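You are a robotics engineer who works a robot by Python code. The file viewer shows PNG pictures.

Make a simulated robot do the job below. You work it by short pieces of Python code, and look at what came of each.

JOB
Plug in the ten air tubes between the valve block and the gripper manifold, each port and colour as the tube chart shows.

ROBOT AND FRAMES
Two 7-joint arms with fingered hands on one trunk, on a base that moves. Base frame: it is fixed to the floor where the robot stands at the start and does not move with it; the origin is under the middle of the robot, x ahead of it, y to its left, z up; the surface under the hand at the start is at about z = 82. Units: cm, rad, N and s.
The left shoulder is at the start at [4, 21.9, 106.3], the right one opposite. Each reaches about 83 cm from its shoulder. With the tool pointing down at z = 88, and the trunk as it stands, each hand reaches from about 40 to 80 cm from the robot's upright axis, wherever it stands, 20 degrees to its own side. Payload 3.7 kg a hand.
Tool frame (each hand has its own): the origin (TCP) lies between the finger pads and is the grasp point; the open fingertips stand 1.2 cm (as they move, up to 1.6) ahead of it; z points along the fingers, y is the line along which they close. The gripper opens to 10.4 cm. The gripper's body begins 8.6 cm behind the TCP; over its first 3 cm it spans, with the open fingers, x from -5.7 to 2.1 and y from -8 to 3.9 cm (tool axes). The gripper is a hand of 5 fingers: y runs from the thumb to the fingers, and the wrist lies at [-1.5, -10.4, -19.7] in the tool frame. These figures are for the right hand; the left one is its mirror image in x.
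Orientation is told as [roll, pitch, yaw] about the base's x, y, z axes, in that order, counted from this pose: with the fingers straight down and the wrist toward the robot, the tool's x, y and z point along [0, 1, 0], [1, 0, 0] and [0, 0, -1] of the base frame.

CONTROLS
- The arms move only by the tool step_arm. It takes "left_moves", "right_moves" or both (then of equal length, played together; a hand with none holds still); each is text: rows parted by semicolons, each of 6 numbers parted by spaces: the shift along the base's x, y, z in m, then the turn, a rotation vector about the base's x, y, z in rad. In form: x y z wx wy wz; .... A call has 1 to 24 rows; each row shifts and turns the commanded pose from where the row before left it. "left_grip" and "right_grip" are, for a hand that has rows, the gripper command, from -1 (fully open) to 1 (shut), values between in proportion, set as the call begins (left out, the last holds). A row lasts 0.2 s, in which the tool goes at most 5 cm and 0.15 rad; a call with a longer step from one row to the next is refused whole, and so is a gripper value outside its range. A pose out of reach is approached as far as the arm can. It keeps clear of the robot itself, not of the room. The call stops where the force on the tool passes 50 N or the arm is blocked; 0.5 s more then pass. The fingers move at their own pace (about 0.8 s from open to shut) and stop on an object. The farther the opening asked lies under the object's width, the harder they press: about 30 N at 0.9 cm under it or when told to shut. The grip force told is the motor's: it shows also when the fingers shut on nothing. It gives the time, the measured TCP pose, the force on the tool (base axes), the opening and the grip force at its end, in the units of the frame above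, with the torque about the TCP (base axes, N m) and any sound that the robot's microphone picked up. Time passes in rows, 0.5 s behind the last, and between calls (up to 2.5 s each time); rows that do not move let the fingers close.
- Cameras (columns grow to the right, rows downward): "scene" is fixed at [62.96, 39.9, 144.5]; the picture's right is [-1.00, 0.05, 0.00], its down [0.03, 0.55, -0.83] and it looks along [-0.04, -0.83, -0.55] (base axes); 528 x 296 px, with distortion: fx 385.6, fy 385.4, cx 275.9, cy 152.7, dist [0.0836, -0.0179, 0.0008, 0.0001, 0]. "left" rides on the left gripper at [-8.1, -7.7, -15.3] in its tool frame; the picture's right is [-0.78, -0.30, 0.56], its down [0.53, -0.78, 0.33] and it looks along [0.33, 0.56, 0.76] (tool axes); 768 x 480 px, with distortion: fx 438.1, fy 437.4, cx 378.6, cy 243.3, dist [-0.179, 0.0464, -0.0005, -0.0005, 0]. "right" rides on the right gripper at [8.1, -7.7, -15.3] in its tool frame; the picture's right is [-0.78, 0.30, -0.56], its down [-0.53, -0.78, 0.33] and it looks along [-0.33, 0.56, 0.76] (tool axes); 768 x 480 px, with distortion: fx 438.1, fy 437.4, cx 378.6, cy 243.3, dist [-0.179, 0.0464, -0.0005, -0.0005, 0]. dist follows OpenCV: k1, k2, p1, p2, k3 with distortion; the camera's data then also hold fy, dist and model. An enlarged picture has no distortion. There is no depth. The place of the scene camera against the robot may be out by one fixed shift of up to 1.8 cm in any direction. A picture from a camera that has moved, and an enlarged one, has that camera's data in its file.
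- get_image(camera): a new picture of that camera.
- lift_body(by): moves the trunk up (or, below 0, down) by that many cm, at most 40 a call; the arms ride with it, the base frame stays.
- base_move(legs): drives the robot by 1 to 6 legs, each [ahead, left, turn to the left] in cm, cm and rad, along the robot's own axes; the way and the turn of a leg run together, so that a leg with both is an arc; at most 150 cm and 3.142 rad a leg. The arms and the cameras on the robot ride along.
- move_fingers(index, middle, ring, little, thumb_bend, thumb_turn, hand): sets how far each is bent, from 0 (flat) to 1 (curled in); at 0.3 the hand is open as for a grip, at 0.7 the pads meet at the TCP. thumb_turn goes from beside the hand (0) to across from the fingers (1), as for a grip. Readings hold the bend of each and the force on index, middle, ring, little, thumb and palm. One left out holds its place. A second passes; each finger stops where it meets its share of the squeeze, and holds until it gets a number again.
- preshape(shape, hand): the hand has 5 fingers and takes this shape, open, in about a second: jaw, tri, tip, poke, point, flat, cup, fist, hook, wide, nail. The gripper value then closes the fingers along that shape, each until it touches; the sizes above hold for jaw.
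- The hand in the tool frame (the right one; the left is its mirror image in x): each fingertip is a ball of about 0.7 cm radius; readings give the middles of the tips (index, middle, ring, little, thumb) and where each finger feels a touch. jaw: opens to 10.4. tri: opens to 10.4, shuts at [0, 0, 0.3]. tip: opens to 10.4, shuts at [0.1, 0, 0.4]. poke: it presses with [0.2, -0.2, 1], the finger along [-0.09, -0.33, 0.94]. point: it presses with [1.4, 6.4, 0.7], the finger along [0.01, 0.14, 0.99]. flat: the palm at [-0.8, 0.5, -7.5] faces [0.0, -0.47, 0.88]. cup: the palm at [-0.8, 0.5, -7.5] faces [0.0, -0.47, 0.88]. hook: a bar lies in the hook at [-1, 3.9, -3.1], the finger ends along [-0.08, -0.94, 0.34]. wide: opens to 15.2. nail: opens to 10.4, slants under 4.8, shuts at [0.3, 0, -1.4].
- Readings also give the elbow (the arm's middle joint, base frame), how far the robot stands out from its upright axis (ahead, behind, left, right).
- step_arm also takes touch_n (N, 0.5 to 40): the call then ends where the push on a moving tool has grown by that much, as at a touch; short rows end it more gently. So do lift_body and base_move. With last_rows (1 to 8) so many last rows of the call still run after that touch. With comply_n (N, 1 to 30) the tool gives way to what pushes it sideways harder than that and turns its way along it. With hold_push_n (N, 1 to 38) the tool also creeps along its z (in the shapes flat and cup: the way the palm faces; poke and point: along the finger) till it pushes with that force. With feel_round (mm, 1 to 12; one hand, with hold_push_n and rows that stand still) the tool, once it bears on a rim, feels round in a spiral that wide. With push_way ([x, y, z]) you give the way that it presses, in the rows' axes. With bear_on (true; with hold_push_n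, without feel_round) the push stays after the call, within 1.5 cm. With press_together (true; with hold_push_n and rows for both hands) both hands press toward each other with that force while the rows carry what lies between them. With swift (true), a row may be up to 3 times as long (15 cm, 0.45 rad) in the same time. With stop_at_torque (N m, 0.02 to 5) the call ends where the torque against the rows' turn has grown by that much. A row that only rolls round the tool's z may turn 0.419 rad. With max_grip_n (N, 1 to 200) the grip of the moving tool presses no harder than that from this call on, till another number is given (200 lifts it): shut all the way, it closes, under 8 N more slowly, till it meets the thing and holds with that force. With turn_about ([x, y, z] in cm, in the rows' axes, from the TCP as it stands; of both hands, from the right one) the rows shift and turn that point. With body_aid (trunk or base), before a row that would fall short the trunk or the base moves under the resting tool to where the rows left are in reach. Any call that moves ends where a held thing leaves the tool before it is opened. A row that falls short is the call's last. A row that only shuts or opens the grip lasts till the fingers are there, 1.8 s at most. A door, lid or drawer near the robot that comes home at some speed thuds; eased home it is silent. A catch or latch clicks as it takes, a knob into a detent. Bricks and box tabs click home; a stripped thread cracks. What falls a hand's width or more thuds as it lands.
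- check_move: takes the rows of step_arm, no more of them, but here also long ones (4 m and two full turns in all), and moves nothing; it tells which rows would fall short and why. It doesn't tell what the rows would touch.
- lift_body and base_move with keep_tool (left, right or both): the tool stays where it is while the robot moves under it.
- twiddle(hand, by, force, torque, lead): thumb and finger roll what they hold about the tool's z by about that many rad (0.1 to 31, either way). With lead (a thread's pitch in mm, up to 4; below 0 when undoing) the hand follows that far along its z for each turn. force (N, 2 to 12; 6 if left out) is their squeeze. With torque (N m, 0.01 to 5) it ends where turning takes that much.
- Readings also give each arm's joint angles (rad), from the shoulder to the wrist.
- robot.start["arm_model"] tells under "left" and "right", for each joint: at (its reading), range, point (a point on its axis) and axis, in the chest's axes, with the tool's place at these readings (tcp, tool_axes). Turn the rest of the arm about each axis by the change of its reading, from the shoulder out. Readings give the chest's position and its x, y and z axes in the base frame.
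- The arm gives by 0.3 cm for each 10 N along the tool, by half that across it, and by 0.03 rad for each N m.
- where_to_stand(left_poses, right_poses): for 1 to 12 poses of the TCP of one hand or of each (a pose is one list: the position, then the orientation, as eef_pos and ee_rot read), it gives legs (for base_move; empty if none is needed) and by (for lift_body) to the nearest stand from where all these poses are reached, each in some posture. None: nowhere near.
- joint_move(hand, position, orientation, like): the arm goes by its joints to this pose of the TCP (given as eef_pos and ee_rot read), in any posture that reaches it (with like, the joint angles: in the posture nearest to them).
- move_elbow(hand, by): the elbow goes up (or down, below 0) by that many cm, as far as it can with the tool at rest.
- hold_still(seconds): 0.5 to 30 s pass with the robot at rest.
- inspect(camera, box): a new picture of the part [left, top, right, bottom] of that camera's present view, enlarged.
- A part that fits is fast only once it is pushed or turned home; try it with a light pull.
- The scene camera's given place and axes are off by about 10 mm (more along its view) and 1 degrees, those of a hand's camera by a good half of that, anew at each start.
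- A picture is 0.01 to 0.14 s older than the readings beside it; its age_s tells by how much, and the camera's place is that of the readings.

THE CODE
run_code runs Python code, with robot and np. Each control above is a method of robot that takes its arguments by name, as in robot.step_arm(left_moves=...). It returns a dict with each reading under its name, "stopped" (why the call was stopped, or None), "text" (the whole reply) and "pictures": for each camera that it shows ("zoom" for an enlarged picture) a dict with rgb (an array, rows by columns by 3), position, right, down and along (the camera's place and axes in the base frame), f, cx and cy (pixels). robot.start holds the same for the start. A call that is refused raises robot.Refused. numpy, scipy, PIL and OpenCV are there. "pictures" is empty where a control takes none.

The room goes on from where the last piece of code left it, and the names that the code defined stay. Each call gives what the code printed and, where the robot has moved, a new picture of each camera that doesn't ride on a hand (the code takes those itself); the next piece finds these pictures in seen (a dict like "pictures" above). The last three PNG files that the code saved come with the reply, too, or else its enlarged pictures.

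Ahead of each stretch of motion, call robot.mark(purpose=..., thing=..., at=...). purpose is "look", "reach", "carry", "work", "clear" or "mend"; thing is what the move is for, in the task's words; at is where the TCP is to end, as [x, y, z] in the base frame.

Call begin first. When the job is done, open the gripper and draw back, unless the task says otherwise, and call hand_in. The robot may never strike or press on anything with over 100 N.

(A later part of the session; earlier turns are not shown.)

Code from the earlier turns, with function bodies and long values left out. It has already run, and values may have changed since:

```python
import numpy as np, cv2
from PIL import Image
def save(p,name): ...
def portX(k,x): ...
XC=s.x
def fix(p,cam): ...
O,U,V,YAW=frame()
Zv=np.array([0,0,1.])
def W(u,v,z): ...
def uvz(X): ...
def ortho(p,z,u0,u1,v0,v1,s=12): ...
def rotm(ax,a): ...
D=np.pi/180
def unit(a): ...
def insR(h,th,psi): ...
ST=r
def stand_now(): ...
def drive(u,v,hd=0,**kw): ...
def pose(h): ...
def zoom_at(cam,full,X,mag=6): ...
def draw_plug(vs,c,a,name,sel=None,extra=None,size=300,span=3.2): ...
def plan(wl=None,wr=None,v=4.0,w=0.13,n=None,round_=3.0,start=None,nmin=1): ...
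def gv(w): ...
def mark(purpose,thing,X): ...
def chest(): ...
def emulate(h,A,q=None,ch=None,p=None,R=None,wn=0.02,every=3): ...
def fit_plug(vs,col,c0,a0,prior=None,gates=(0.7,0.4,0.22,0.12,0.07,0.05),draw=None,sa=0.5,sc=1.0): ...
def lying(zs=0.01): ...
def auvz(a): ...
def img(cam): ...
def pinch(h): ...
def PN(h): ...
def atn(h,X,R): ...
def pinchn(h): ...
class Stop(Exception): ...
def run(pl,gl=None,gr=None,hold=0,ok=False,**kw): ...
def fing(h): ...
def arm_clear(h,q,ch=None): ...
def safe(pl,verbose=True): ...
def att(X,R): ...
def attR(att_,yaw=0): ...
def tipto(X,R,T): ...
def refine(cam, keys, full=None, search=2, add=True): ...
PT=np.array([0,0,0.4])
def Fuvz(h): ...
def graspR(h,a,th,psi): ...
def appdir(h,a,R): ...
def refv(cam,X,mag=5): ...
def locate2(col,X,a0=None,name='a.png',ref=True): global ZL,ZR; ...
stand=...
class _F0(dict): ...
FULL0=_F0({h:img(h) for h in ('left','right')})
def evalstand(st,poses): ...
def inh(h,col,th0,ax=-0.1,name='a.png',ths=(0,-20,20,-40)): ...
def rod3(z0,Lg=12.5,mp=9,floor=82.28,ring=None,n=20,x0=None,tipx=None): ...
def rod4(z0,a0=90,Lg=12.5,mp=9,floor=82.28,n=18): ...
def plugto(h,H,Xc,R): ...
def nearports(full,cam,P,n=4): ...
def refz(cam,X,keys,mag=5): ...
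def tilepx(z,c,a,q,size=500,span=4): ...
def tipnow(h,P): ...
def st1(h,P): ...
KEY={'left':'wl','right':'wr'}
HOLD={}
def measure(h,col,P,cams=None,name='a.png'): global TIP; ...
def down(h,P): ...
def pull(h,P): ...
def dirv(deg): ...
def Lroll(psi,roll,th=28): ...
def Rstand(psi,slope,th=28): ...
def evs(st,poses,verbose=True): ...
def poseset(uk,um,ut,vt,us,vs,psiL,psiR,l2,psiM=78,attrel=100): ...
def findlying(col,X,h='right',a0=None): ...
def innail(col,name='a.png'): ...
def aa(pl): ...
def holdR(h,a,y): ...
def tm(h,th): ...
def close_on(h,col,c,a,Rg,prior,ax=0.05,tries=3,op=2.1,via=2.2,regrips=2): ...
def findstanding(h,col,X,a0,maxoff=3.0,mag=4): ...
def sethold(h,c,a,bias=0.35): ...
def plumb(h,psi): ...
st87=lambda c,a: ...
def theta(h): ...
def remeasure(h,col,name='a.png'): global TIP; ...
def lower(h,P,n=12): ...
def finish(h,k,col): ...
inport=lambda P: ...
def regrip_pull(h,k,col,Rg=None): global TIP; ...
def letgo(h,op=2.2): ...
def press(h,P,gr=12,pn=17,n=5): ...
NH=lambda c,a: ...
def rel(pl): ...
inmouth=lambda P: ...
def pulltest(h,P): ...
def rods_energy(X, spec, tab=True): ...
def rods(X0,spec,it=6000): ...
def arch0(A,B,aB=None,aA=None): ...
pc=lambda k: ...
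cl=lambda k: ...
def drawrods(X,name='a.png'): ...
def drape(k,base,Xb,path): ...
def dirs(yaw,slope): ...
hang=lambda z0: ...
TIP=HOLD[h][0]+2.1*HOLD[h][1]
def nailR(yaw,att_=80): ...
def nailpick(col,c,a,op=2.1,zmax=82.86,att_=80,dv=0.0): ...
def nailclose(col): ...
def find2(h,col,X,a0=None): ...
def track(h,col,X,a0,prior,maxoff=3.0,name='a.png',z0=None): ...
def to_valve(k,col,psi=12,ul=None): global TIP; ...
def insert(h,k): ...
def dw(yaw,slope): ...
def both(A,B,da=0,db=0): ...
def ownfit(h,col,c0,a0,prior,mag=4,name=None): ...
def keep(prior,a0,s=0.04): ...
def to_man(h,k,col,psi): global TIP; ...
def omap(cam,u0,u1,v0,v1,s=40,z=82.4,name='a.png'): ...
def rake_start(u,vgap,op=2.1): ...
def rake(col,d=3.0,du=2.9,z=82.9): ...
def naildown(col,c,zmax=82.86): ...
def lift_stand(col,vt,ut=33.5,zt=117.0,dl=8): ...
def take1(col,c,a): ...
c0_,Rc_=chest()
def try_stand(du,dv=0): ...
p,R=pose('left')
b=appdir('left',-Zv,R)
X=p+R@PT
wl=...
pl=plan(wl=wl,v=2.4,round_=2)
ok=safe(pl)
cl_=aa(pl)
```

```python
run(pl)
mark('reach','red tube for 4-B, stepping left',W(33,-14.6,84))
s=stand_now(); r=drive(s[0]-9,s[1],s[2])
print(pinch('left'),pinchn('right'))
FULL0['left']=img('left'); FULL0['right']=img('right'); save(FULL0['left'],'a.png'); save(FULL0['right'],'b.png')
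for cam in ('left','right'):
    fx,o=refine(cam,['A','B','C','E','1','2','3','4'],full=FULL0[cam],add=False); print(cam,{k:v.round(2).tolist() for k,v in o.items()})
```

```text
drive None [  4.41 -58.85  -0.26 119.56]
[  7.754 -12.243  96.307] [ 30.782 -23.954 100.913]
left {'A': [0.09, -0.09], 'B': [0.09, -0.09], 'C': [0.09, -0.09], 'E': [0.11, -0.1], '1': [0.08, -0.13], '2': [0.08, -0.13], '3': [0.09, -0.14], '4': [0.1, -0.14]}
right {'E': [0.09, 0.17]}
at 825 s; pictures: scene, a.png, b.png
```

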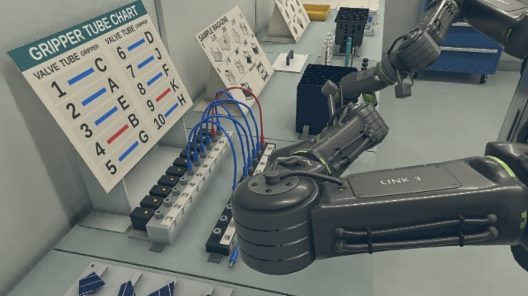

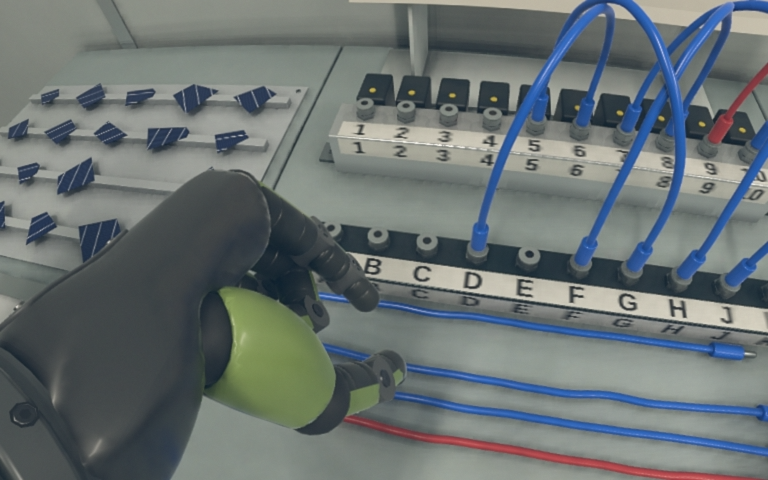

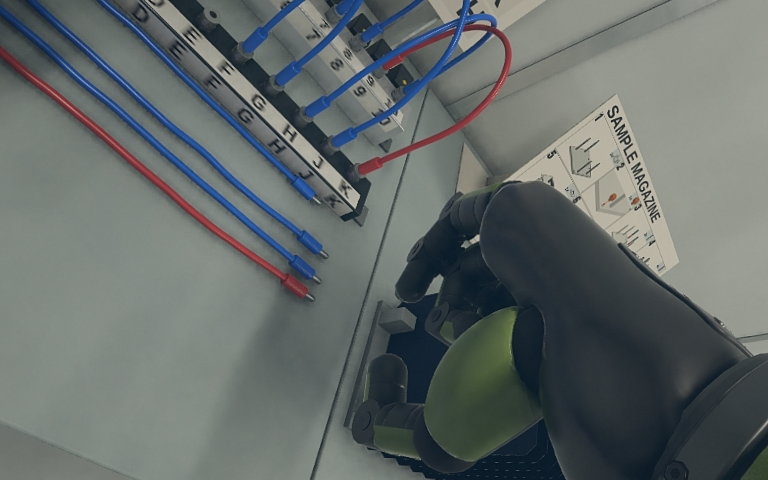

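```python
h='right'; Rn=nailR(0); X0=rake_start(33.0,-12.76)
pl=plan(wr=[atn(h,X0+3*Zv-0.3*V,Rn),atn(h,X0,Rn)],v=3.0,round_=2.0); ok=safe(pl); cl_=aa(pl); print(ok,cl_)
def gapcheck():
    h='right'; p,R=pose(h); t=np.array(ST['right_fingertips']); I=uvz(p+R@t[0]); print('index',I.round(2),'thumb',uvz(p+R@t[4]).round(2))
    f=fix(zoom_at(h,FULL0[h],W(I[0]-1,I[1],82.4),3),h); s=60; u0,u1,v0,v1=I[0]-5,I[0]+4,I[1]-3.5,I[1]+3.5
    im=ortho(f,82.4,u0,u1,v0,v1,s).copy(); cv2.circle(im,(int((I[0]-u0)*s),int((v1-I[1])*s)),int(0.7*s),(255,255,0),1); cv2.line(im,(0,int((v1-I[1])*s)),(im.shape[1],int((v1-I[1])*s)),(255,255,0),1); Image.fromarray(im).save('a.png')
if ok and cl_[0]>3:
    run(pl,gr=gv(2.1),hold=1); gapcheck()
```

```text
right rows 8 arm clr wafer/table [ 9.2 12.9] hand clr wafer/chart/tent [11.  30.1 29.3] err 0.0 q [ 1.28  0.79 -1.83  1.9   0.39 -1.03  1.28] elbow [ 53. -44. 113.]
True (9.2, 0)
index [ 33.   -12.86  84.21] thumb [ 33.01 -16.43  84.01]
at 827 s; pictures: scene, a.png
```

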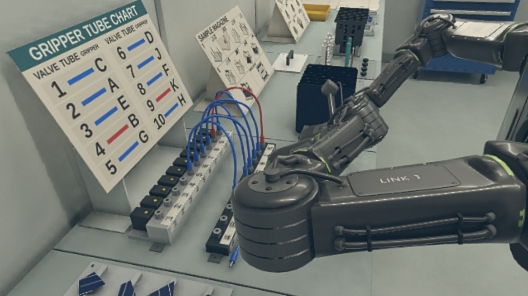

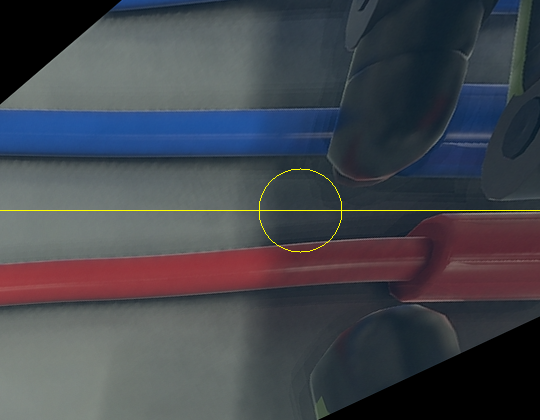

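```python
def rake(col,d=3.0,du=2.9,z=82.9,dv=0.0,back=0.95,yaw=-7):
    h='right'; dz=pinchn(h)[2]-z; mark('work','rake the '+col+' tube clear',pose(h)[0]-dz*Zv-d*V)
    A=np.tile([0,0,-dz/400,0,0,0],(4,1)).astype(float); A[0,:3]+=dv*V/100
    r=run({h:A},touch_n=3); print(pinchn(h).round(2),Fuvz(h).round(1))
    if r['stopped'] and pinchn(h)[2]>83.15: raise Stop('rests on something')
    p,R=pose(h); X=p+R@PN(h); R2=nailR(yaw)
    run(plan(wr=[atn(h,X-d*V,R),atn(h,X-(d-0.7)*V+0.4*U+0.7*Zv,R),atn(h,X-(d-back)*V+du*U+0.75*Zv,R2)],v=0.9,round_=0.3),hold=1)
    p,R=pose(h); X=p+R@PN(h); X[2]=82.57; FULL0[h]=img(h); save(FULL0[h],'b.png')
    z_=fix(zoom_at(h,FULL0[h],X,4),h); c,a,inf=fit_plug([z_],col,X,dw(yaw,0),prior=lying(),sa=0.2); print(uvz(c).round(2),auvz(a).round(2),inf,pinchn(h).round(2)); draw_plug([z_],c,a,'a.png',size=450,span=5); return c,a,inf
c,a,inf=rake('red',dv=0.14)
```

```text
[ 33.02 -14.46  82.85] [-0.7  0.3  0.6]
[ 35.98 -16.53  82.57] [ 0.98 -0.2   0.  ] {'n': [151], 'rms': [0.025], 'sd_tip': 0.048} [ 36.08 -16.52  83.74]
at 830 s; pictures: scene, b.png, a.png
```

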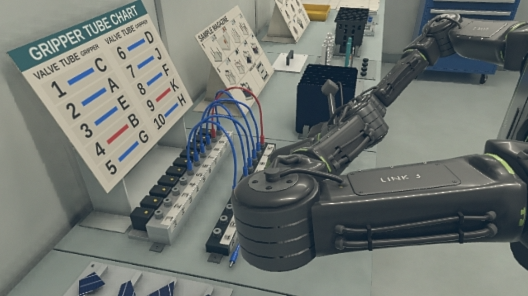

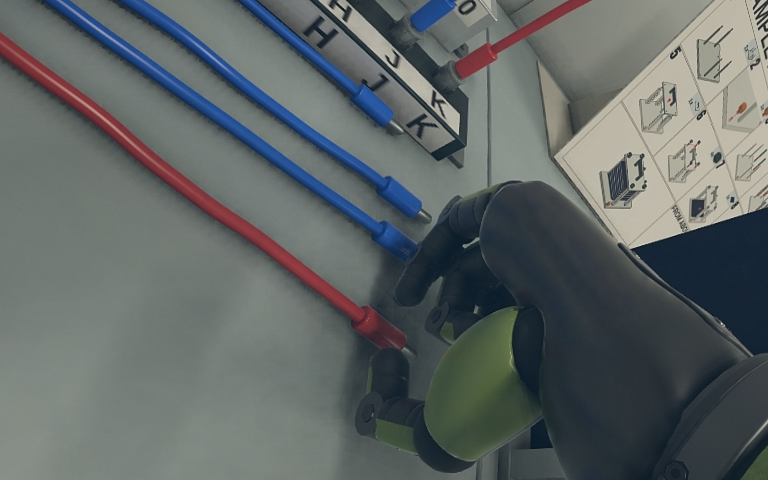

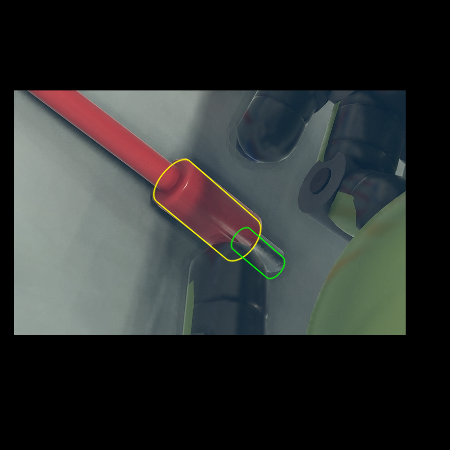

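```python
mark('reach','red tube for 4-B',c)
c2,a2=naildown('red',c)
```

```text
["stopped in row 6 (right hand): the force on the tool changed by as much as was asked; the commanded pose now lies on the row's line, as far along as the tool got"]
down [ 35.9  -16.39  82.84] [0.0, 0.1, 0.1, 0.0, 2.4, 0.0] [None, None, None, None, [0.73, -2.16, -0.79]] [0.6 0.3 2.4]
open 0.61 grip 5.0
right tips [[0.28, 0.93, -1.19], [0.23, -1.38, -1.6]] F [3.9, 0.0, 0.1, 0.0, 3.9, 0.1] touch [[0.32, 0.37, -1.41], None, None, None, [0.22, -0.66, -1.35]] pinch [ 35.93 -16.5   84.03] touch z [np.float64(84.11), np.float64(83.98)]
nail hold: tool c [ 0.26 -0.22 -1.11] ahead of balls 0.29 a [-0.99 -0.12  0.09] {'n': [150], 'rms': [0.024], 'sd_tip': 0.2}
at 835 s; pictures: scene, a.png
```

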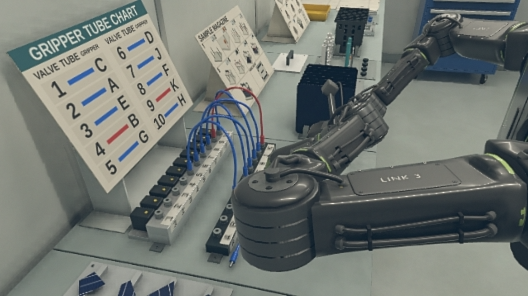

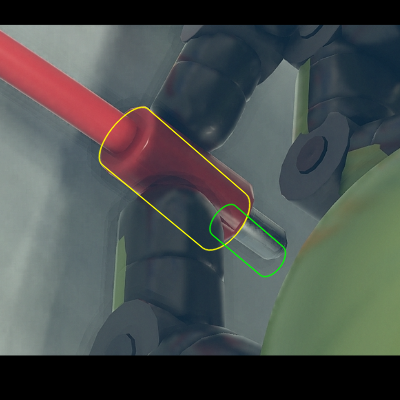

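```python
c,a,inf=lift_stand('red',-20.0,ut=31.0,zt=117.0,dl=9)
```

```text
left rows 20 arm clr wafer/table [39.1 15. ] hand clr wafer/chart/tent [31.2 29.7 48.3] err 0.0 q [ 1.07  0.46 -1.61  2.21  0.28 -1.65  2.27] elbow [-21. -21. 106.]
right rows 20 arm clr wafer/table [ 9.8 14.1] hand clr wafer/chart/tent [ 8.1 32.  29.3] err 0.0 q [ 2.03  0.78 -1.54  2.11  1.33 -1.62  0.94] elbow [ 52. -45. 130.]
True (7.7, 9)
right tips [[0.44, 0.84, -1.27], [0.21, -1.27, -1.4]] F [2.9, 0.1, 0.0, 0.0, 2.7, 0.0] touch [[0.16, 0.33, -0.93], None, None, None, [0.11, -0.74, -1.26]] pinch [ 31.   -20.01 117.11] touch z [np.float64(116.74), np.float64(117.06)]
839.8 [ 18.69 -21.03  84.38] [ 0.06 -0.01 -1.  ] {'n': [118], 'rms': [0.014], 'sd_tip': 0.048}
at 840 s; pictures: scene, b.png, a.png
```

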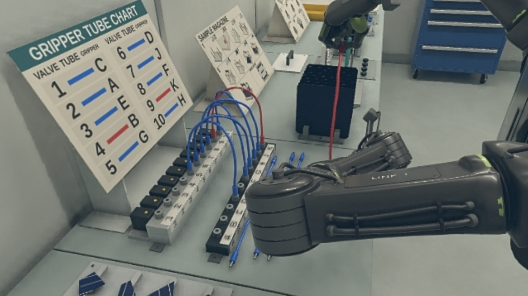

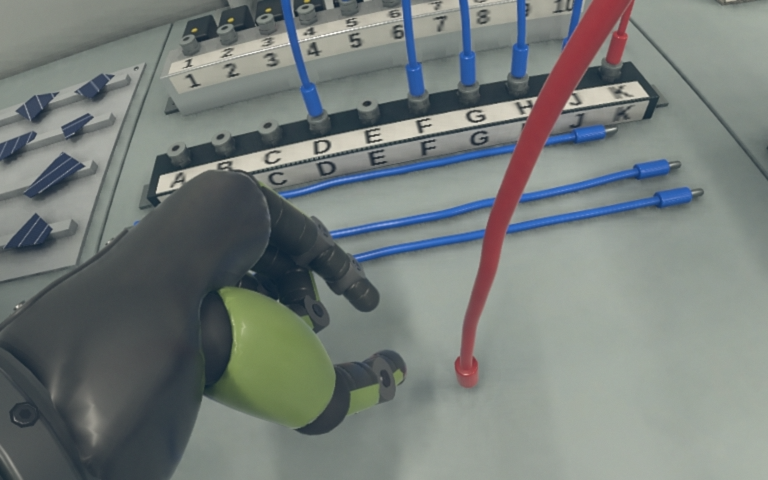

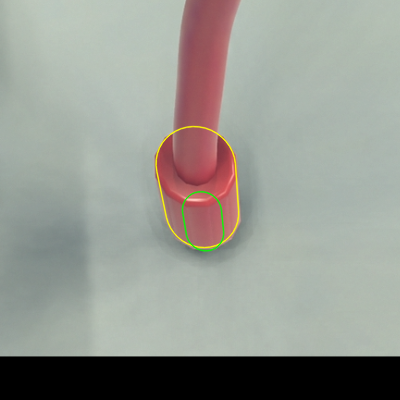

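```python
c2,a2=innail('red'); print(ST['right_grip_force'],ST['right_opening'])
```

```text
nail hold: tool c [-0.24 -0.22 -0.39] ahead of balls 0.94 a [-0.99  0.03  0.15] {'n': [70], 'rms': [0.022], 'sd_tip': 0.248}
3.7 0.47
at 840 s; pictures: a.png
```

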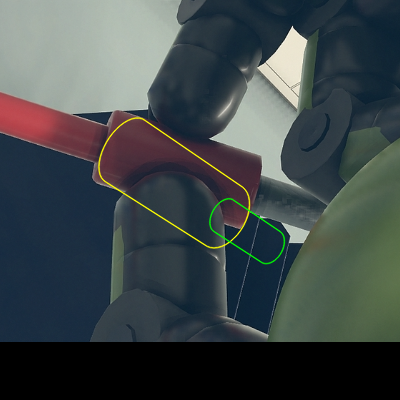

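```python
GATES=(0.5,0.3,0.2,0.1,0.06)
cL,aL=take1('red',c,a); fing('right')
```

```text
839.8 [ 18.69 -21.04  84.38] [ 0.06 -0.01 -1.  ] {'n': [113], 'rms': [0.014], 'sd_tip': 0.048}
standing [ 18.7  -21.04  84.38] [ 0.06 -0.02 -1.  ] {'n': [116], 'rms': [0.014], 'sd_tip': 0.047} 
free [ 18.66 -21.15  84.75] [ 0.06 -0.   -1.  ] {'n': [115], 'rms': [0.012], 'sd_tip': 0.514} tip z 82.21
841.4 offs [0.44 0.09 0.05] [ 18.76 -20.96  84.37] [ 0.08  0.04 -1.  ] [156]
842.5 3.5 grip 3.6 3.2 open 0.92 (0.02, 0.01) [-0.08  0.91  0.43] [ 0.03 -1.4   0.19]
843.3 8 grip 7.5 7.6 open 0.52 (-0.03, 0.07) [-0.07  0.78  0.4 ] [ 0.05 -1.29  0.25]
844.0 8 grip 8.1 8.2 open 0.42 (-0.14, 0.1) [-0.2   0.82  0.51] [ 0.05 -1.29  0.25]
left c [ 18.74 -21.14  84.8 ] a [ 0.02  0.04 -1.  ] tool c [-0.14 -0.28  0.42] axial 0.0 cross 0.08 theta 29.8 skew 3.6 [91]
post [-0.07  0.17 -0.28] [0.01, 0.02, -0.02] True
hold [ 0.07 -0.25  0.8 ]
right tips [[0.44, 0.84, -1.27], [0.33, -1.28, -1.52]] F [3.5, 0.0, 0.0, 0.1, 3.3, 0.1] touch [[0.39, 0.27, -0.97], None, None, None, [0.37, -0.84, -1.11]] pinch [ 30.96 -19.97 117.07] touch z [np.float64(116.66), np.float64(116.8)]
at 844 s; pictures: scene, c.png, a.png, b.png
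```

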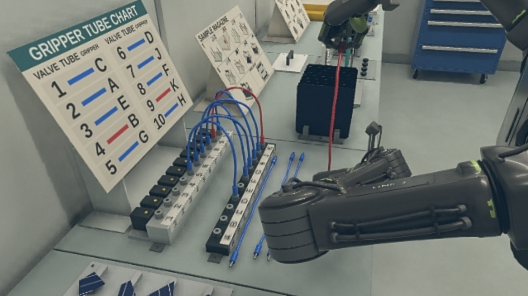

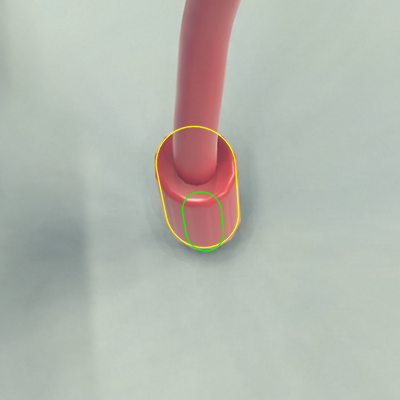

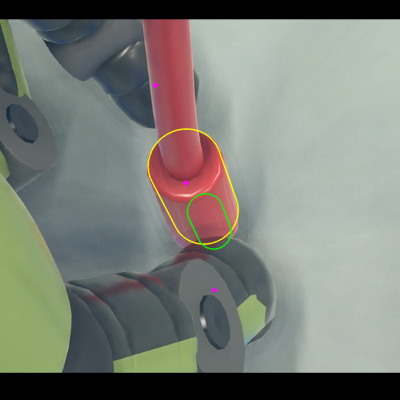

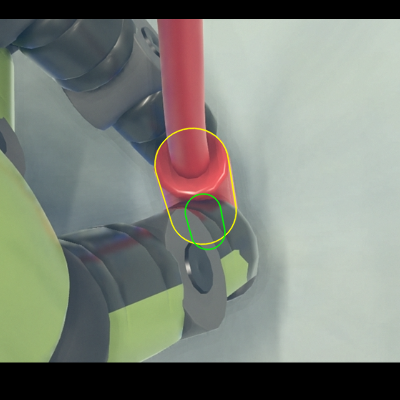

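```python
def to_valve(k,col,psi=12,ul=None,at=(66,64,64,64)):
    global TIP
    h='left'; P=portX(k,XC); uk=uvz(P)[0]; TIP=HOLD[h][0]+2.1*HOLD[h][1]; RL=plumb(h,psi); H=HOLD[h]; p,R=pose(h); c0=uvz(p+R@H[0])
    ul=uk-7 if ul is None else ul
    Lw=np.array([[c0[0]-1.5,c0[1]+2,90],[(c0[0]+4*ul)/5,-7,93.5],[ul,7,94],[uk-2.5,12.8,92.8]])
    wl=[plugto(h,H,W(*x),RL) for x in Lw]+[tipto(P+1.5*Zv,RL,TIP)]
    wr=[atn('right',W(*(Lw[0]+[14,0,30])),attR(at[0],-3)),atn('right',W(*(Lw[1]+[17.5,-3.5,27])),attR(at[1],-14)),atn('right',W(*(Lw[2]+[18.5,-8,25.5])),attR(at[2],-25)),atn('right',W(uk+17,3,116),attR(at[3],-30))]
    return plan(wl=wl,wr=wr,v=2.8,round_=5),P
HOLD['left']=(HOLD['left'][0]-0.25*HOLD['left'][1],HOLD['left'][1])
pl,P4=to_valve('4','red',ul=5.0); ok=safe(pl); cl_=aa(pl); print(ok,cl_); print(rel(pl)[::2])
if ok and cl_[0]>4:
    mark('carry','red tube 4-B to valve port 4',P4+3.6*Zv)
    run(pl,hold=1); st1('left',P4); fing('right')
    cr=remeasure('left','red'); print(tipnow('left',P4))
    p,R=pose('right'); save(zoom_at('right',FULL0['right'],p+R@PN('right'),4),'b.png')
```

```text
left rows 18 arm clr wafer/table [36.4 14.2] hand clr wafer/chart/tent [28.6  3.9 40.4] err 0.0 q [ 1.3   0.39 -1.39  1.02  0.9  -0.85  1.44] elbow [-18. -19. 112.]
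right rows 18 arm clr wafer/table [30.1 36.5] hand clr wafer/chart/tent [23.8 21.1 25.6] err 0.0 q [ 1.89 -0.13 -1.83  0.55  1.23 -1.58  0.73] elbow [ 28. -30. 129.]
True (10.3, 17)
[[ 18. -21.  86.  13.   1.  32.  34.]
 [ 16. -18.  90.  13.   1.  30.  33.]
 [ 13. -14.  91.  15.  -0.  29.  32.]
 [ 10. -10.  93.  16.  -2.  28.  32.]
 [  8.  -6.  93.  17.  -3.  27.  32.]
 [  7.  -1.  94.  18.  -5.  26.  32.]
 [  6.   4.  94.  19.  -7.  25.  32.]
 [  7.   9.  93.  19.  -9.  24.  32.]
 [ 11.  12.  92.  17. -10.  24.  31.]]
849.0 tip [ 0.06 -0.03  1.55] F [-0.5  0.5  0. ] grip 7.8 [7.5, 0.0, 0.0, 0.1, 7.4, 0.1] (-0.16, 0.04) x -0.2 0.05
right tips [[0.44, 0.84, -1.27], [0.14, -1.25, -1.52]] F [3.7, 0.0, 0.0, 0.1, 3.0, 0.0] touch [[0.07, 0.34, -0.96], None, None, None, [0.21, -0.72, -1.22]] pinch [ 28.94   3.   116.08] touch z [np.float64(115.81), np.float64(115.98)]
left c [12.13 12.98 92.2 ] a [ 0.02 -0.   -1.  ] tool c [-0.21 -0.27  0.43] axial -0.02 cross 0.14 theta 28.8 skew 3.0 [92]
   cross 0.22 grip 7.8
[ 0.17 -0.09  1.56]
at 849 s; pictures: scene, a.png, b.png
```

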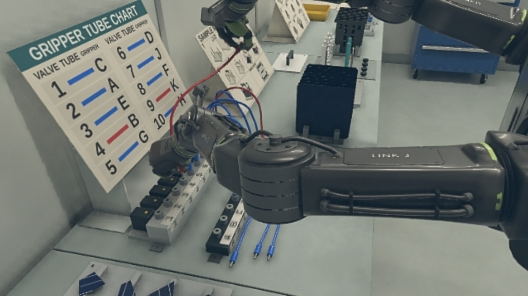

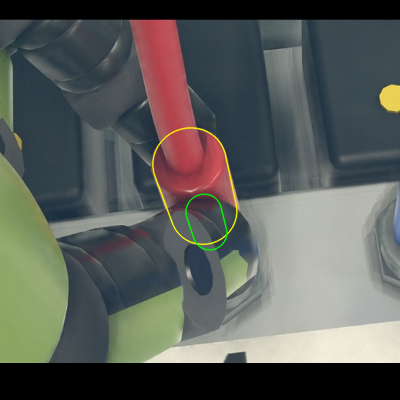

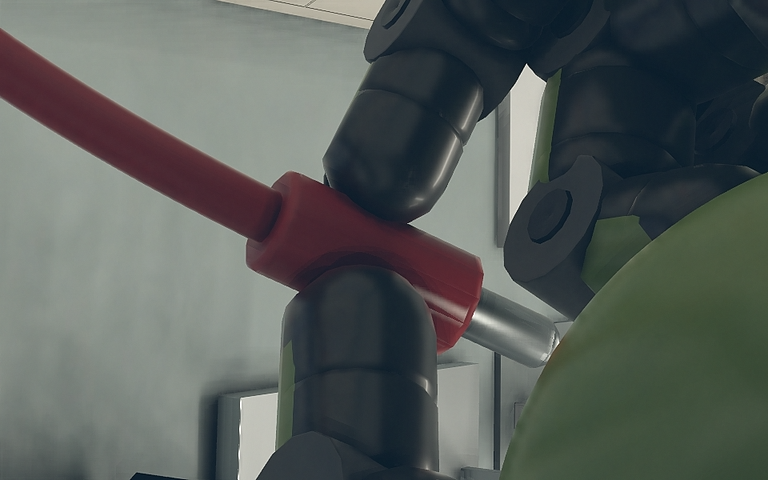

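```python
insert('left','4'); fing('right')
```

```text
hover [-0.1  -0.01  0.61] [0.7 0.3 0.6]
["stopped in row 6 (left hand): the force on the tool changed by as much as was asked; the commanded pose now lies on the row's line, as far along as the tool got"]
851.3 tip [-0.05  0.12  0.01] F [-0.2  0.4 -1.1] grip 8.0 [8.2, 0.0, 0.0, 0.0, 7.6, 0.0] (-0.02, 0.04) x -0.08 -0.1
0.01
852.4 tip [-0.03  0.15 -0.2 ] F [-0.3 -0.7  8.3] grip 10.1 [10.8, 0.0, 0.1, 0.1, 12.0, 0.0] (0.02, 0.07) x -0.08 -0.14
['heard: snap']
854.1 tip [-0.09  0.12 -0.93] F [-2.3 -1.8 11.9] grip 11.4 [12.0, 0.1, 0.0, 0.0, 14.5, 0.0] (-0.06, 0.06) x -0.28 -0.25
snap True
855.5 tip [ 0.   -0.07 -0.66] F [ 1.8 -0.4 -7.9] grip 12.0 [10.7, 0.0, 0.1, 0.0, 10.3, 0.0] (-0.01, 0.16) x -0.19 0.04
holds True
right tips [[0.43, 0.9, -1.32], [0.3, -1.21, -1.63]] F [3.4, 0.0, 0.1, 0.0, 3.1, 0.0] touch [[0.19, 0.31, -1.07], None, None, None, [0.07, -0.72, -1.09]] pinch [ 29.04   3.07 116.06] touch z [np.float64(115.84), np.float64(115.91)]
at 856 s; pictures: scene
```

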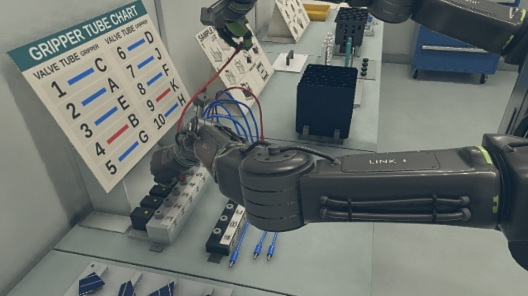

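```python
h='right'; H=HOLD['right']=(np.array([0.2,-0.24,-1.0]),unit([-1,0,-0.08]))
mark('clear','plug in valve port 4',W(-13,2,98))
wl=letgo('left',2.2); wl=wl+[att(W(-13,2,98),insR('left',32*D,15*D))]
wr=[plugto(h,H,W(27,0,115.5),attR(68,-36)),plugto(h,H,W(19,-7,112.5),attR(82,-50)),plugto(h,H,W(8.5,-10,103),attR(101,-60)),plugto(h,H,W(8,-8,92),attR(116,-64))]
pl=both(plan(wl=wl,v=3.2,round_=4)['left'],plan(wr=wr,v=2.8,round_=4)['right'],0,1); ok=safe(pl); cl_=aa(pl); print(ok,cl_)
if ok and cl_[0]>4:
    mark('carry','second plug of 4-B to the lane in front of the manifold',W(7.5,-6.1,84.3)); run(pl)
    fing('right'); FULL0['right']=img('right'); save(FULL0['right'],'b.png'); omap('right',0,16,-13,0)
```

```text
left rows 17 arm clr wafer/table [44.3 19.6] hand clr wafer/chart/tent [38.7  3.9 41.6] err 0.0 q [ 1.35  1.31 -1.48  1.9   0.94 -0.78  1.55] elbow [-42. -32. 117.]
right rows 17 arm clr wafer/table [19.6 19.6] hand clr wafer/chart/tent [25.6 21.2 25.6] err 0.0 q [ 1.51 -0.09 -1.88  1.53  0.82 -1.61  2.75] elbow [ 30. -29. 117.]
True (7.7, 12)
right tips [[0.48, 0.77, -1.33], [0.22, -1.19, -1.53]] F [7.1, 0.0, 0.0, 0.0, 6.7, 0.0] touch [[0.2, 0.27, -1.04], None, None, None, [-0.02, -0.67, -1.01]] pinch [ 8.16 -8.04 92.32] touch z [np.float64(92.02), np.float64(91.9)]
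at 861 s; pictures: scene, b.png, a.png
```

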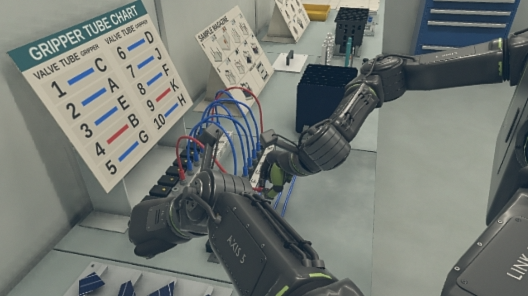

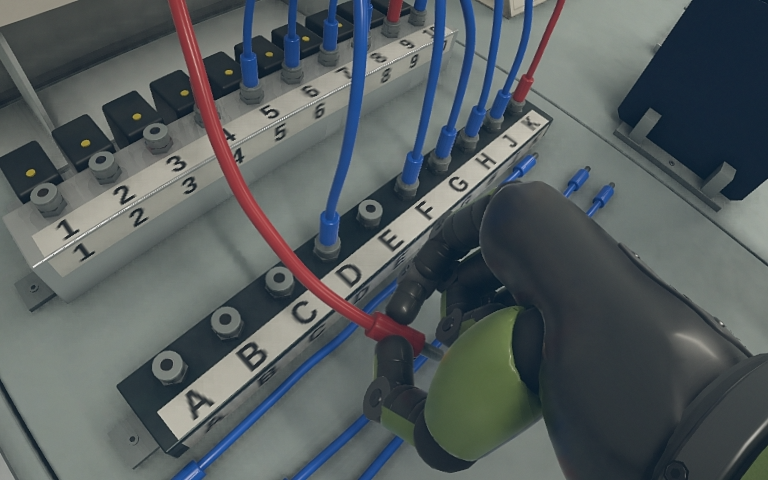

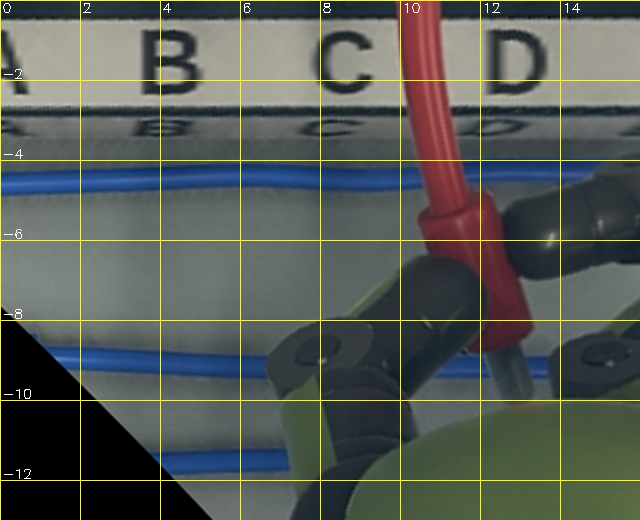

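```python
pl=plan(wr=[plugto(h,H,W(7.5,-6.1,84.1),attR(121,-66))],v=2.2); print(safe(pl)); run(pl); print(Fuvz(h).round(1))
run({h:np.zeros((2,6))},gr=gv(2.6),max_grip_n=5)
FULL0['right']=img('right'); save(FULL0['right'],'b.png')
p,R=pose(h); ap=dw(-100,65); Rg=graspR('left',ap,31*D,57*D); b=appdir('left',ap,Rg); Xp=W(7.2,-7.8,84.2)-3.6*b-2.2*ap
wr=[(p-4.5*R[:,2]-0.7*V,R),atn(h,W(22,-17,93),nailR(-20,88)),atn(h,W(37,-15,90),nailR(0))]
wl=[att(W(-5,-7,96),graspR('left',-Zv,31*D,32*D)),att(Xp,Rg)]
pl=both(plan(wl=wl,v=3.0,round_=4)['left'],plan(wr=wr,v=3.0,round_=2.0)['right'],5,0); ok=safe(pl); cl_=aa(pl); print(ok,cl_,uvz(Xp))
```

```text
right rows 5 arm clr wafer/table [14.9 10.8] hand clr wafer/chart/tent [35.3 25.1 45.8] err 0.0 q [ 1.05 -0.08 -1.62  1.32  0.26 -1.6   2.57] elbow [ 29. -33. 104.]
True
[-0.2 -0.9 -0.2]
left rows 16 arm clr wafer/table [35.3 19.4] hand clr wafer/chart/tent [34.  24.8 43.1] err 0.0 q [ 1.23  0.41 -1.5   1.72  0.9  -1.92  2.61] elbow [-19. -19. 110.]
right rows 16 arm clr wafer/table [ 8.7 12.1] hand clr wafer/chart/tent [ 7.  26.6 27.2] err 0.0 q [ 1.3   0.95 -1.67  1.99  0.55 -1.04  1.06] elbow [ 55. -48. 115.]
True (11.1, 14) [ 5.56  -9.659 87.614]
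at 865 s; pictures: scene, b.png
```

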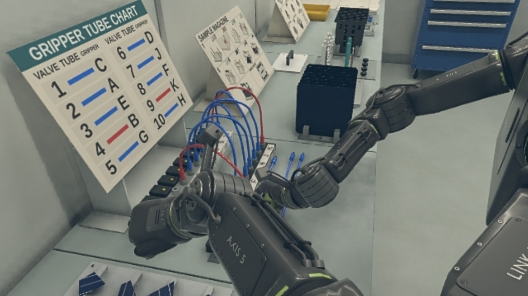

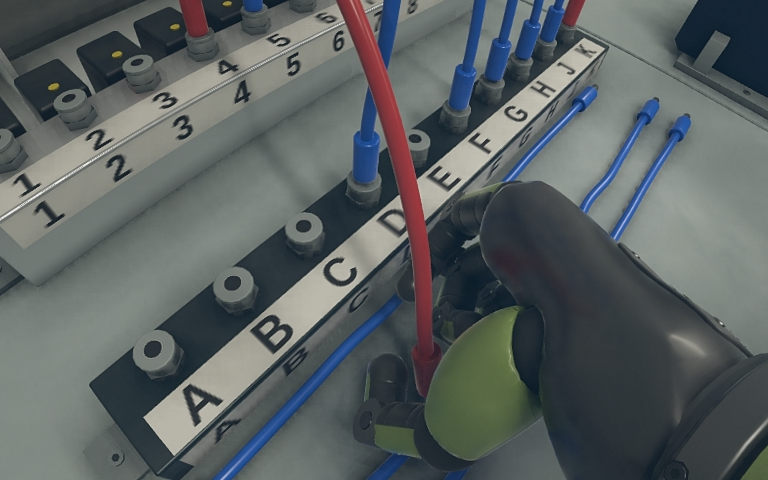

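```python
mark('reach','second plug of 4-B',W(7.2,-7.8,84.2)); run(pl,hold=1)
FULL0['left']=img('left'); save(FULL0['left'],'b.png')
c,a,inf=track('left','red',W(7.2,-7.9,84.2),ap,stand)
```

```text
869.5 [ 7.19 -7.95 84.19] [-0.1  -0.41 -0.91] {'n': [159], 'rms': [0.017], 'sd_tip': 0.046}
at 869 s; pictures: scene, b.png, a.png
```

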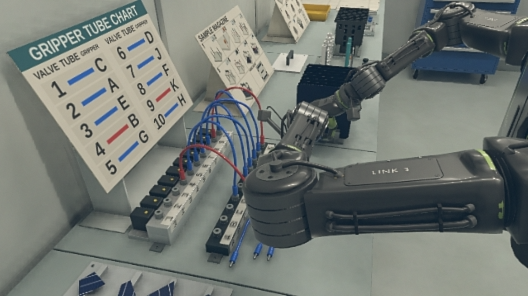

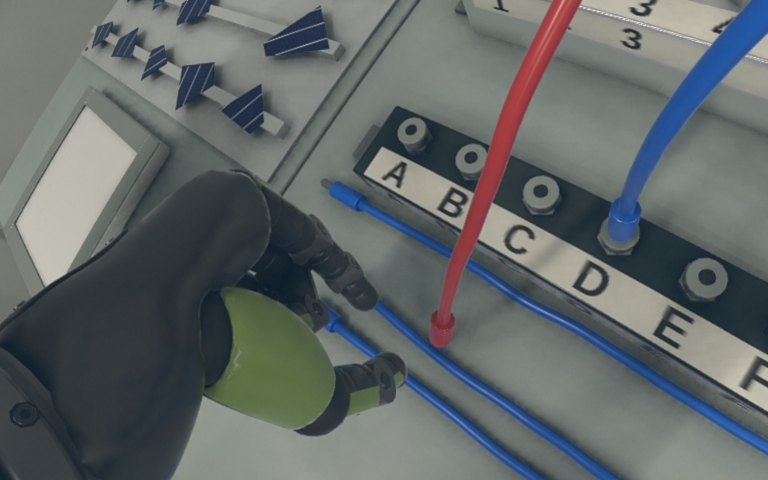

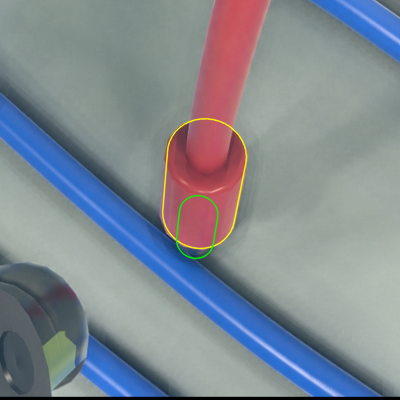

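```python
GATES=(0.35,0.2,0.1,0.06)
cL,aL=close_on('left','red',c,a,graspR('left',a,30*D,58*D),keep(stand,a),op=2.1,ax=0.3)
HOLD['left']=(HOLD['left'][0]-0.25*HOLD['left'][1],HOLD['left'][1])
cr=to_man('left','B','red',58)
```

```text
870.8 offs [0.38 0.22 0.02] [ 7.1  -8.07 84.19] [-0.12 -0.39 -0.91] [129]
871.3 offs [ 0.17  0.13 -0.1 ] [ 7.23 -8.06 84.2 ] [-0.11 -0.39 -0.91] [127]
872.8 3.5 grip 3.7 3.3 open 0.86 (-0.07, 0.01) [-0.15  0.95  0.41] [ 0.03 -1.15  0.26]
873.5 8 grip 7.8 7.3 open 0.53 (-0.08, 0.1) [-0.25  0.92  0.44] [ 0.1  -1.25  0.25]
874.0 8 grip 7.9 7.3 open 0.52 (-0.09, 0.13) [-0.25  0.92  0.44] [ 0.1  -1.25  0.25]
left c [ 7.33 -7.99 84.49] a [-0.11 -0.43 -0.9 ] tool c [-0.17 -0.17  0.34] axial -0.05 cross 0.08 theta 31.4 skew -0.0 [78]
post [-0.14  0.12 -0.17] [-0.03, 0.01, 0.02] True
hold [-0.01 -0.17  0.6 ]
left rows 8 arm clr wafer/table [32.7 16.9] hand clr wafer/chart/tent [31.7 18.3 40.8] err 0.0 q [ 1.26  0.51 -1.64  1.72  0.49 -1.7   2.72] elbow [-22. -19. 111.]
876.0 tip [-0.08  0.04  1.3 ] F [-0.4 -0.2 -0.3] grip 7.9 [7.6, 0.1, 0.0, 0.0, 7.5, 0.0] (-0.12, -0.08) x -0.25 -0.14
left c [ 3.9   0.04 89.24] a [-0.    0.03 -1.  ] tool c [-0.2  -0.15  0.29] axial -0.08 cross -0.05 theta 30.3 skew 1.1 [91]
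   cross 0.12 grip 7.9
[-0.09  0.09  1.3 ]
at 876 s; pictures: scene, b.png, a.png
```

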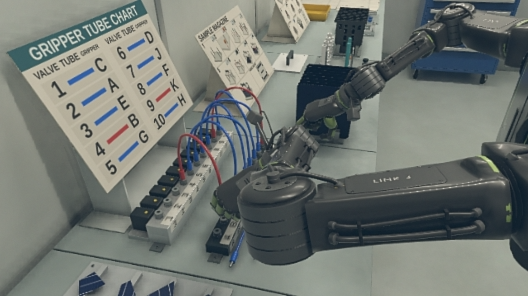

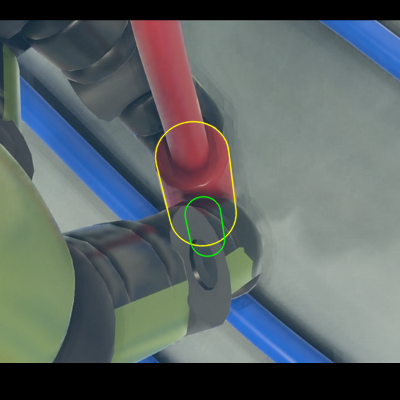

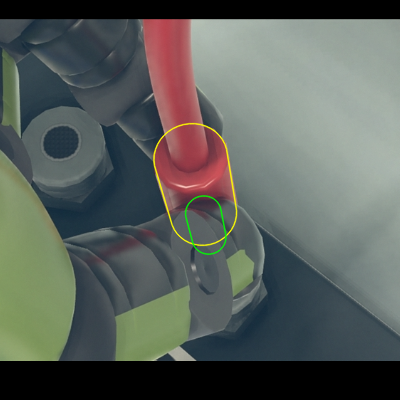

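```python
insert('left','B')
```

```text
hover [0.03 0.09 0.6 ] [ 0.   0.6 -0.4]
["stopped in row 6 (left hand): the force on the tool changed by as much as was asked; the commanded pose now lies on the row's line, as far along as the tool got"]
878.4 tip [-0.02 -0.06 -0.05] F [ 0.5 -0.3 -1.6] grip 7.9 [7.6, 0.1, 0.0, 0.0, 7.5, 0.1] (-0.08, -0.05) x -0.27 -0.14
-0.05
879.3 tip [ 0.11  0.02 -0.36] F [ 1.  -0.5  7.2] grip 9.8 [10.4, 0.0, 0.1, 0.1, 11.2, 0.0] (0.1, -0.09) x -0.1 -0.14
['heard: snap']
880.7 tip [ 0.02  0.13 -0.96] F [-0.7 -3.5 16.6] grip 12.5 [14.9, 0.1, 0.0, 0.0, 15.6, 0.0] (-0.02, 0.01) x -0.11 -0.2
snap True
882.2 tip [ 0.03  0.01 -0.48] F [ 1.5  1.8 -9.8] grip 11.7 [9.8, 0.0, 0.1, 0.0, 9.8, 0.0] (-0.02, 0.02) x -0.11 0.08
holds True
at 882 s; pictures: scene
```

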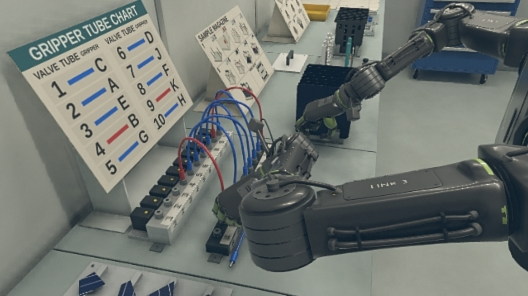

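```python
omap('right',24,40,-16,-2,name='b.png')
mark('clear','plug in port B',W(2,-12,96))
wl=letgo('left',2.2); wl=wl+[att(W(2,-12,96),insR('left',30*D,25*D))]
h='right'; Rn=nailR(0); X0=rake_start(33.0,-10.3)
pl=both(plan(wl=wl,v=2.6,round_=3)['left'],plan(wr=[atn(h,X0+2*Zv,Rn),atn(h,X0,Rn)],v=1.8,round_=1.2)['right'],0,1); ok=safe(pl); cl_=aa(pl); print(ok,cl_)
if ok and cl_[0]>3:
    mark('reach','blue tube for 3-E',X0); run(pl,gr=gv(2.1),hold=1); gapcheck()
```

```text
left rows 9 arm clr wafer/table [38.3 15.7] hand clr wafer/chart/tent [37.6 19.2 46.2] err 0.0 q [ 1.26  0.89 -1.52  2.37  0.49 -1.58  2.34] elbow [-33. -23. 113.]
right rows 9 arm clr wafer/table [ 8.1 12.9] hand clr wafer/chart/tent [ 6.9 27.8 27.2] err 0.0 q [ 1.2   0.74 -1.7   1.82  0.42 -1.03  1.17] elbow [ 52. -43. 111.]
True (13.9, 0)
index [ 32.86 -10.48  84.06] thumb [ 32.95 -14.09  83.83]
at 887 s; pictures: scene, b.png, a.png
```

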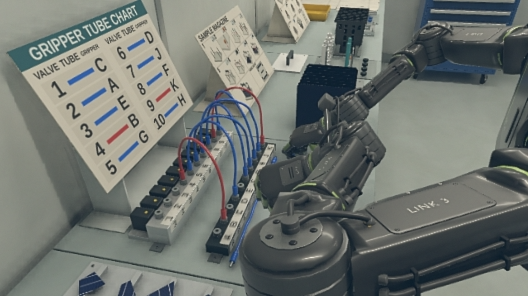

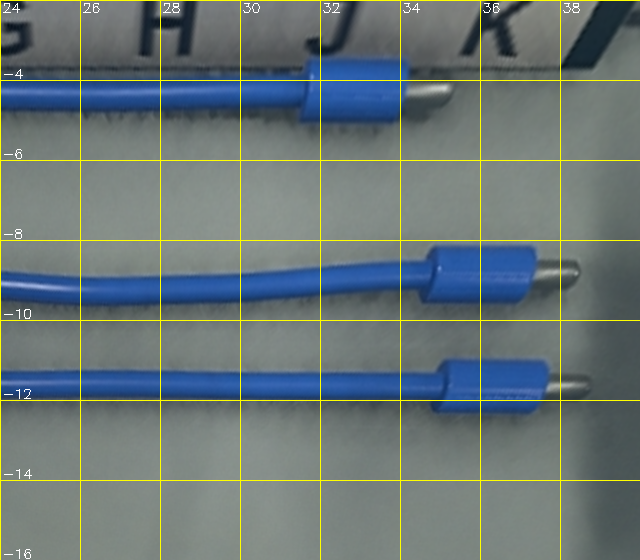

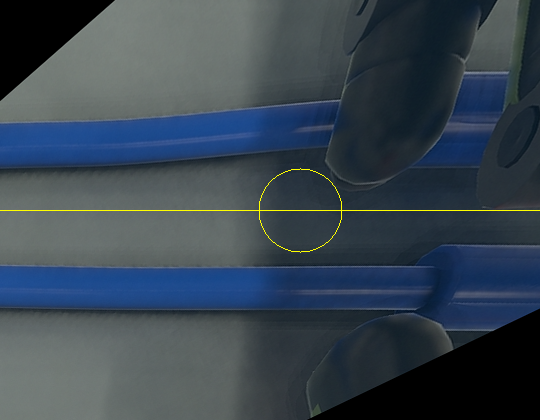

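```python
c,a,inf=rake('blue',d=2.9,du=3.1,dv=0.0)
if inf['n'][0]>80:
    mark('reach','blue tube for 3-E',c); c2,a2=naildown('blue',c)
```

```text
[ 32.87 -12.18  83.17] [-0.7  0.2 -0.1]
[ 36.01 -14.03  82.57] [ 0.99 -0.14  0.  ] {'n': [181], 'rms': [0.016], 'sd_tip': 0.042} [ 35.93 -13.98  83.82]
["stopped in row 7 (right hand): the force on the tool changed by as much as was asked; the commanded pose now lies on the row's line, as far along as the tool got"]
down [ 36.06 -13.89  82.71] [0.0, 0.0, 0.1, 0.0, 1.9, 0.0] [None, None, None, None, [0.72, -2.17, -0.8]] [-0.5  0.3  1.8]
open 0.63 grip 5.1
right tips [[0.41, 0.82, -1.35], [0.28, -1.24, -1.61]] F [4.0, 0.0, 0.0, 0.0, 4.0, 0.0] touch [[0.37, 0.46, -1.42], None, None, None, [0.28, -0.71, -1.4]] pinch [ 36.01 -14.14  84.07] touch z [np.float64(84.16), np.float64(84.05)]
nail hold: tool c [ 0.43 -0.22 -1.25] ahead of balls 0.23 a [-0.99 -0.05  0.14] {'n': [143], 'rms': [0.019], 'sd_tip': 0.141}
at 895 s; pictures: scene, b.png, a.png
```

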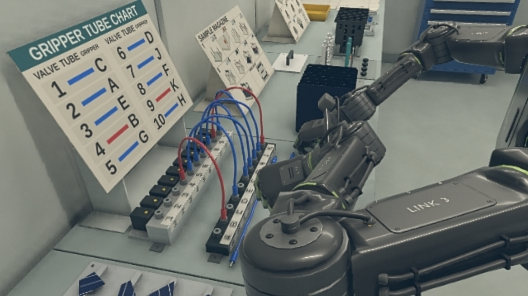

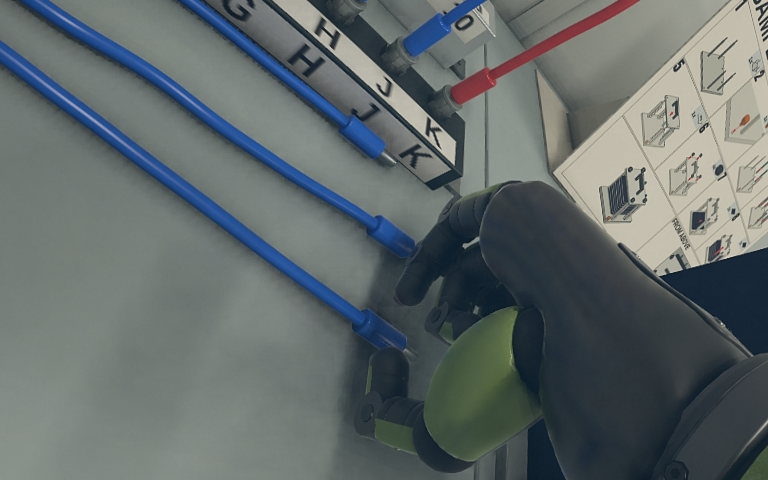

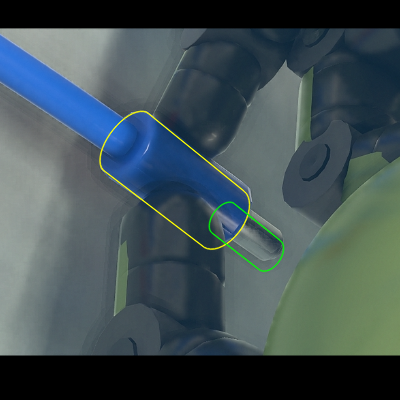

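```python
c,a,inf=lift_stand('blue',-18.0,ut=29.0,zt=117.0,dl=9)
```

```text
left rows 22 arm clr wafer/table [40.7 15.1] hand clr wafer/chart/tent [33.1 29.7 49.1] err 0.0 q [ 1.05  0.55 -1.56  2.21  0.28 -1.59  2.21] elbow [-24. -22. 106.]
right rows 22 arm clr wafer/table [ 8.8 14.1] hand clr wafer/chart/tent [ 8.  29.8 27.3] err 0.0 q [ 2.02  0.69 -1.55  2.04  1.31 -1.62  0.96] elbow [ 50. -43. 131.]
True (11.7, 13)
right tips [[0.46, 0.78, -1.23], [0.36, -1.28, -1.59]] F [7.2, 0.0, 0.0, 0.0, 7.1, 0.0] touch [[0.36, 0.39, -1.33], None, None, None, [0.32, -0.74, -1.4]] pinch [ 29.14 -17.9  117.07] touch z [np.float64(117.02), np.float64(117.1)]
899.9 [ 14.21 -18.38  84.32] [-0.22 -0.07 -0.97] {'n': [88], 'rms': [0.007], 'sd_tip': 0.055}
at 901 s; pictures: scene, b.png, a.png
```

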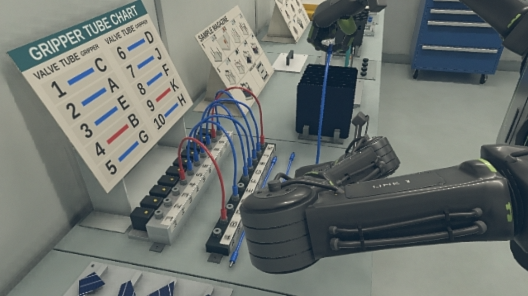

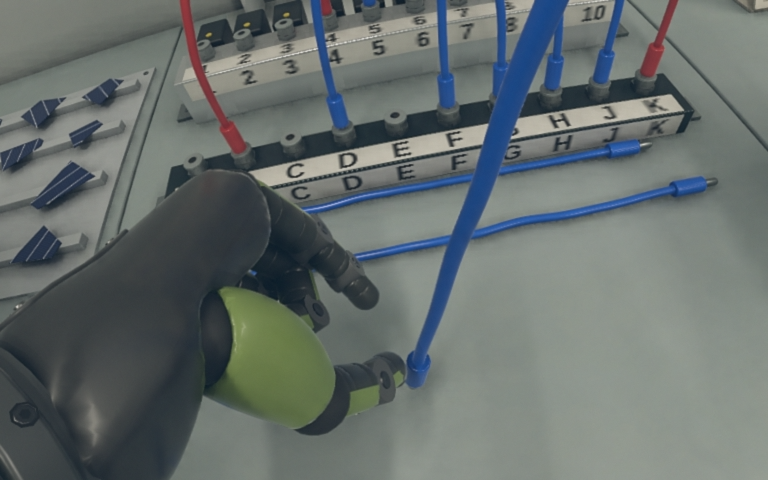

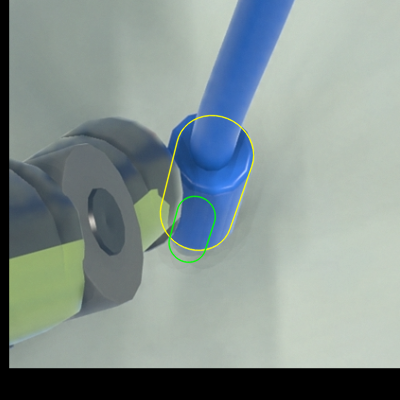

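```python
h='left'
for i in range(4):
    c0=c; c,a,inf=track(h,'blue',c,a,stand,maxoff=3.5)
    if np.linalg.norm(c-c0)<0.06: break
```

```text
899.9 [ 15.5  -18.59  84.37] [-0.09  0.01 -1.  ] {'n': [141], 'rms': [0.02], 'sd_tip': 0.047}
899.9 [ 15.5  -18.59  84.37] [-0.09  0.02 -1.  ] {'n': [138], 'rms': [0.021], 'sd_tip': 0.046}
at 903 s; pictures: a.png
```

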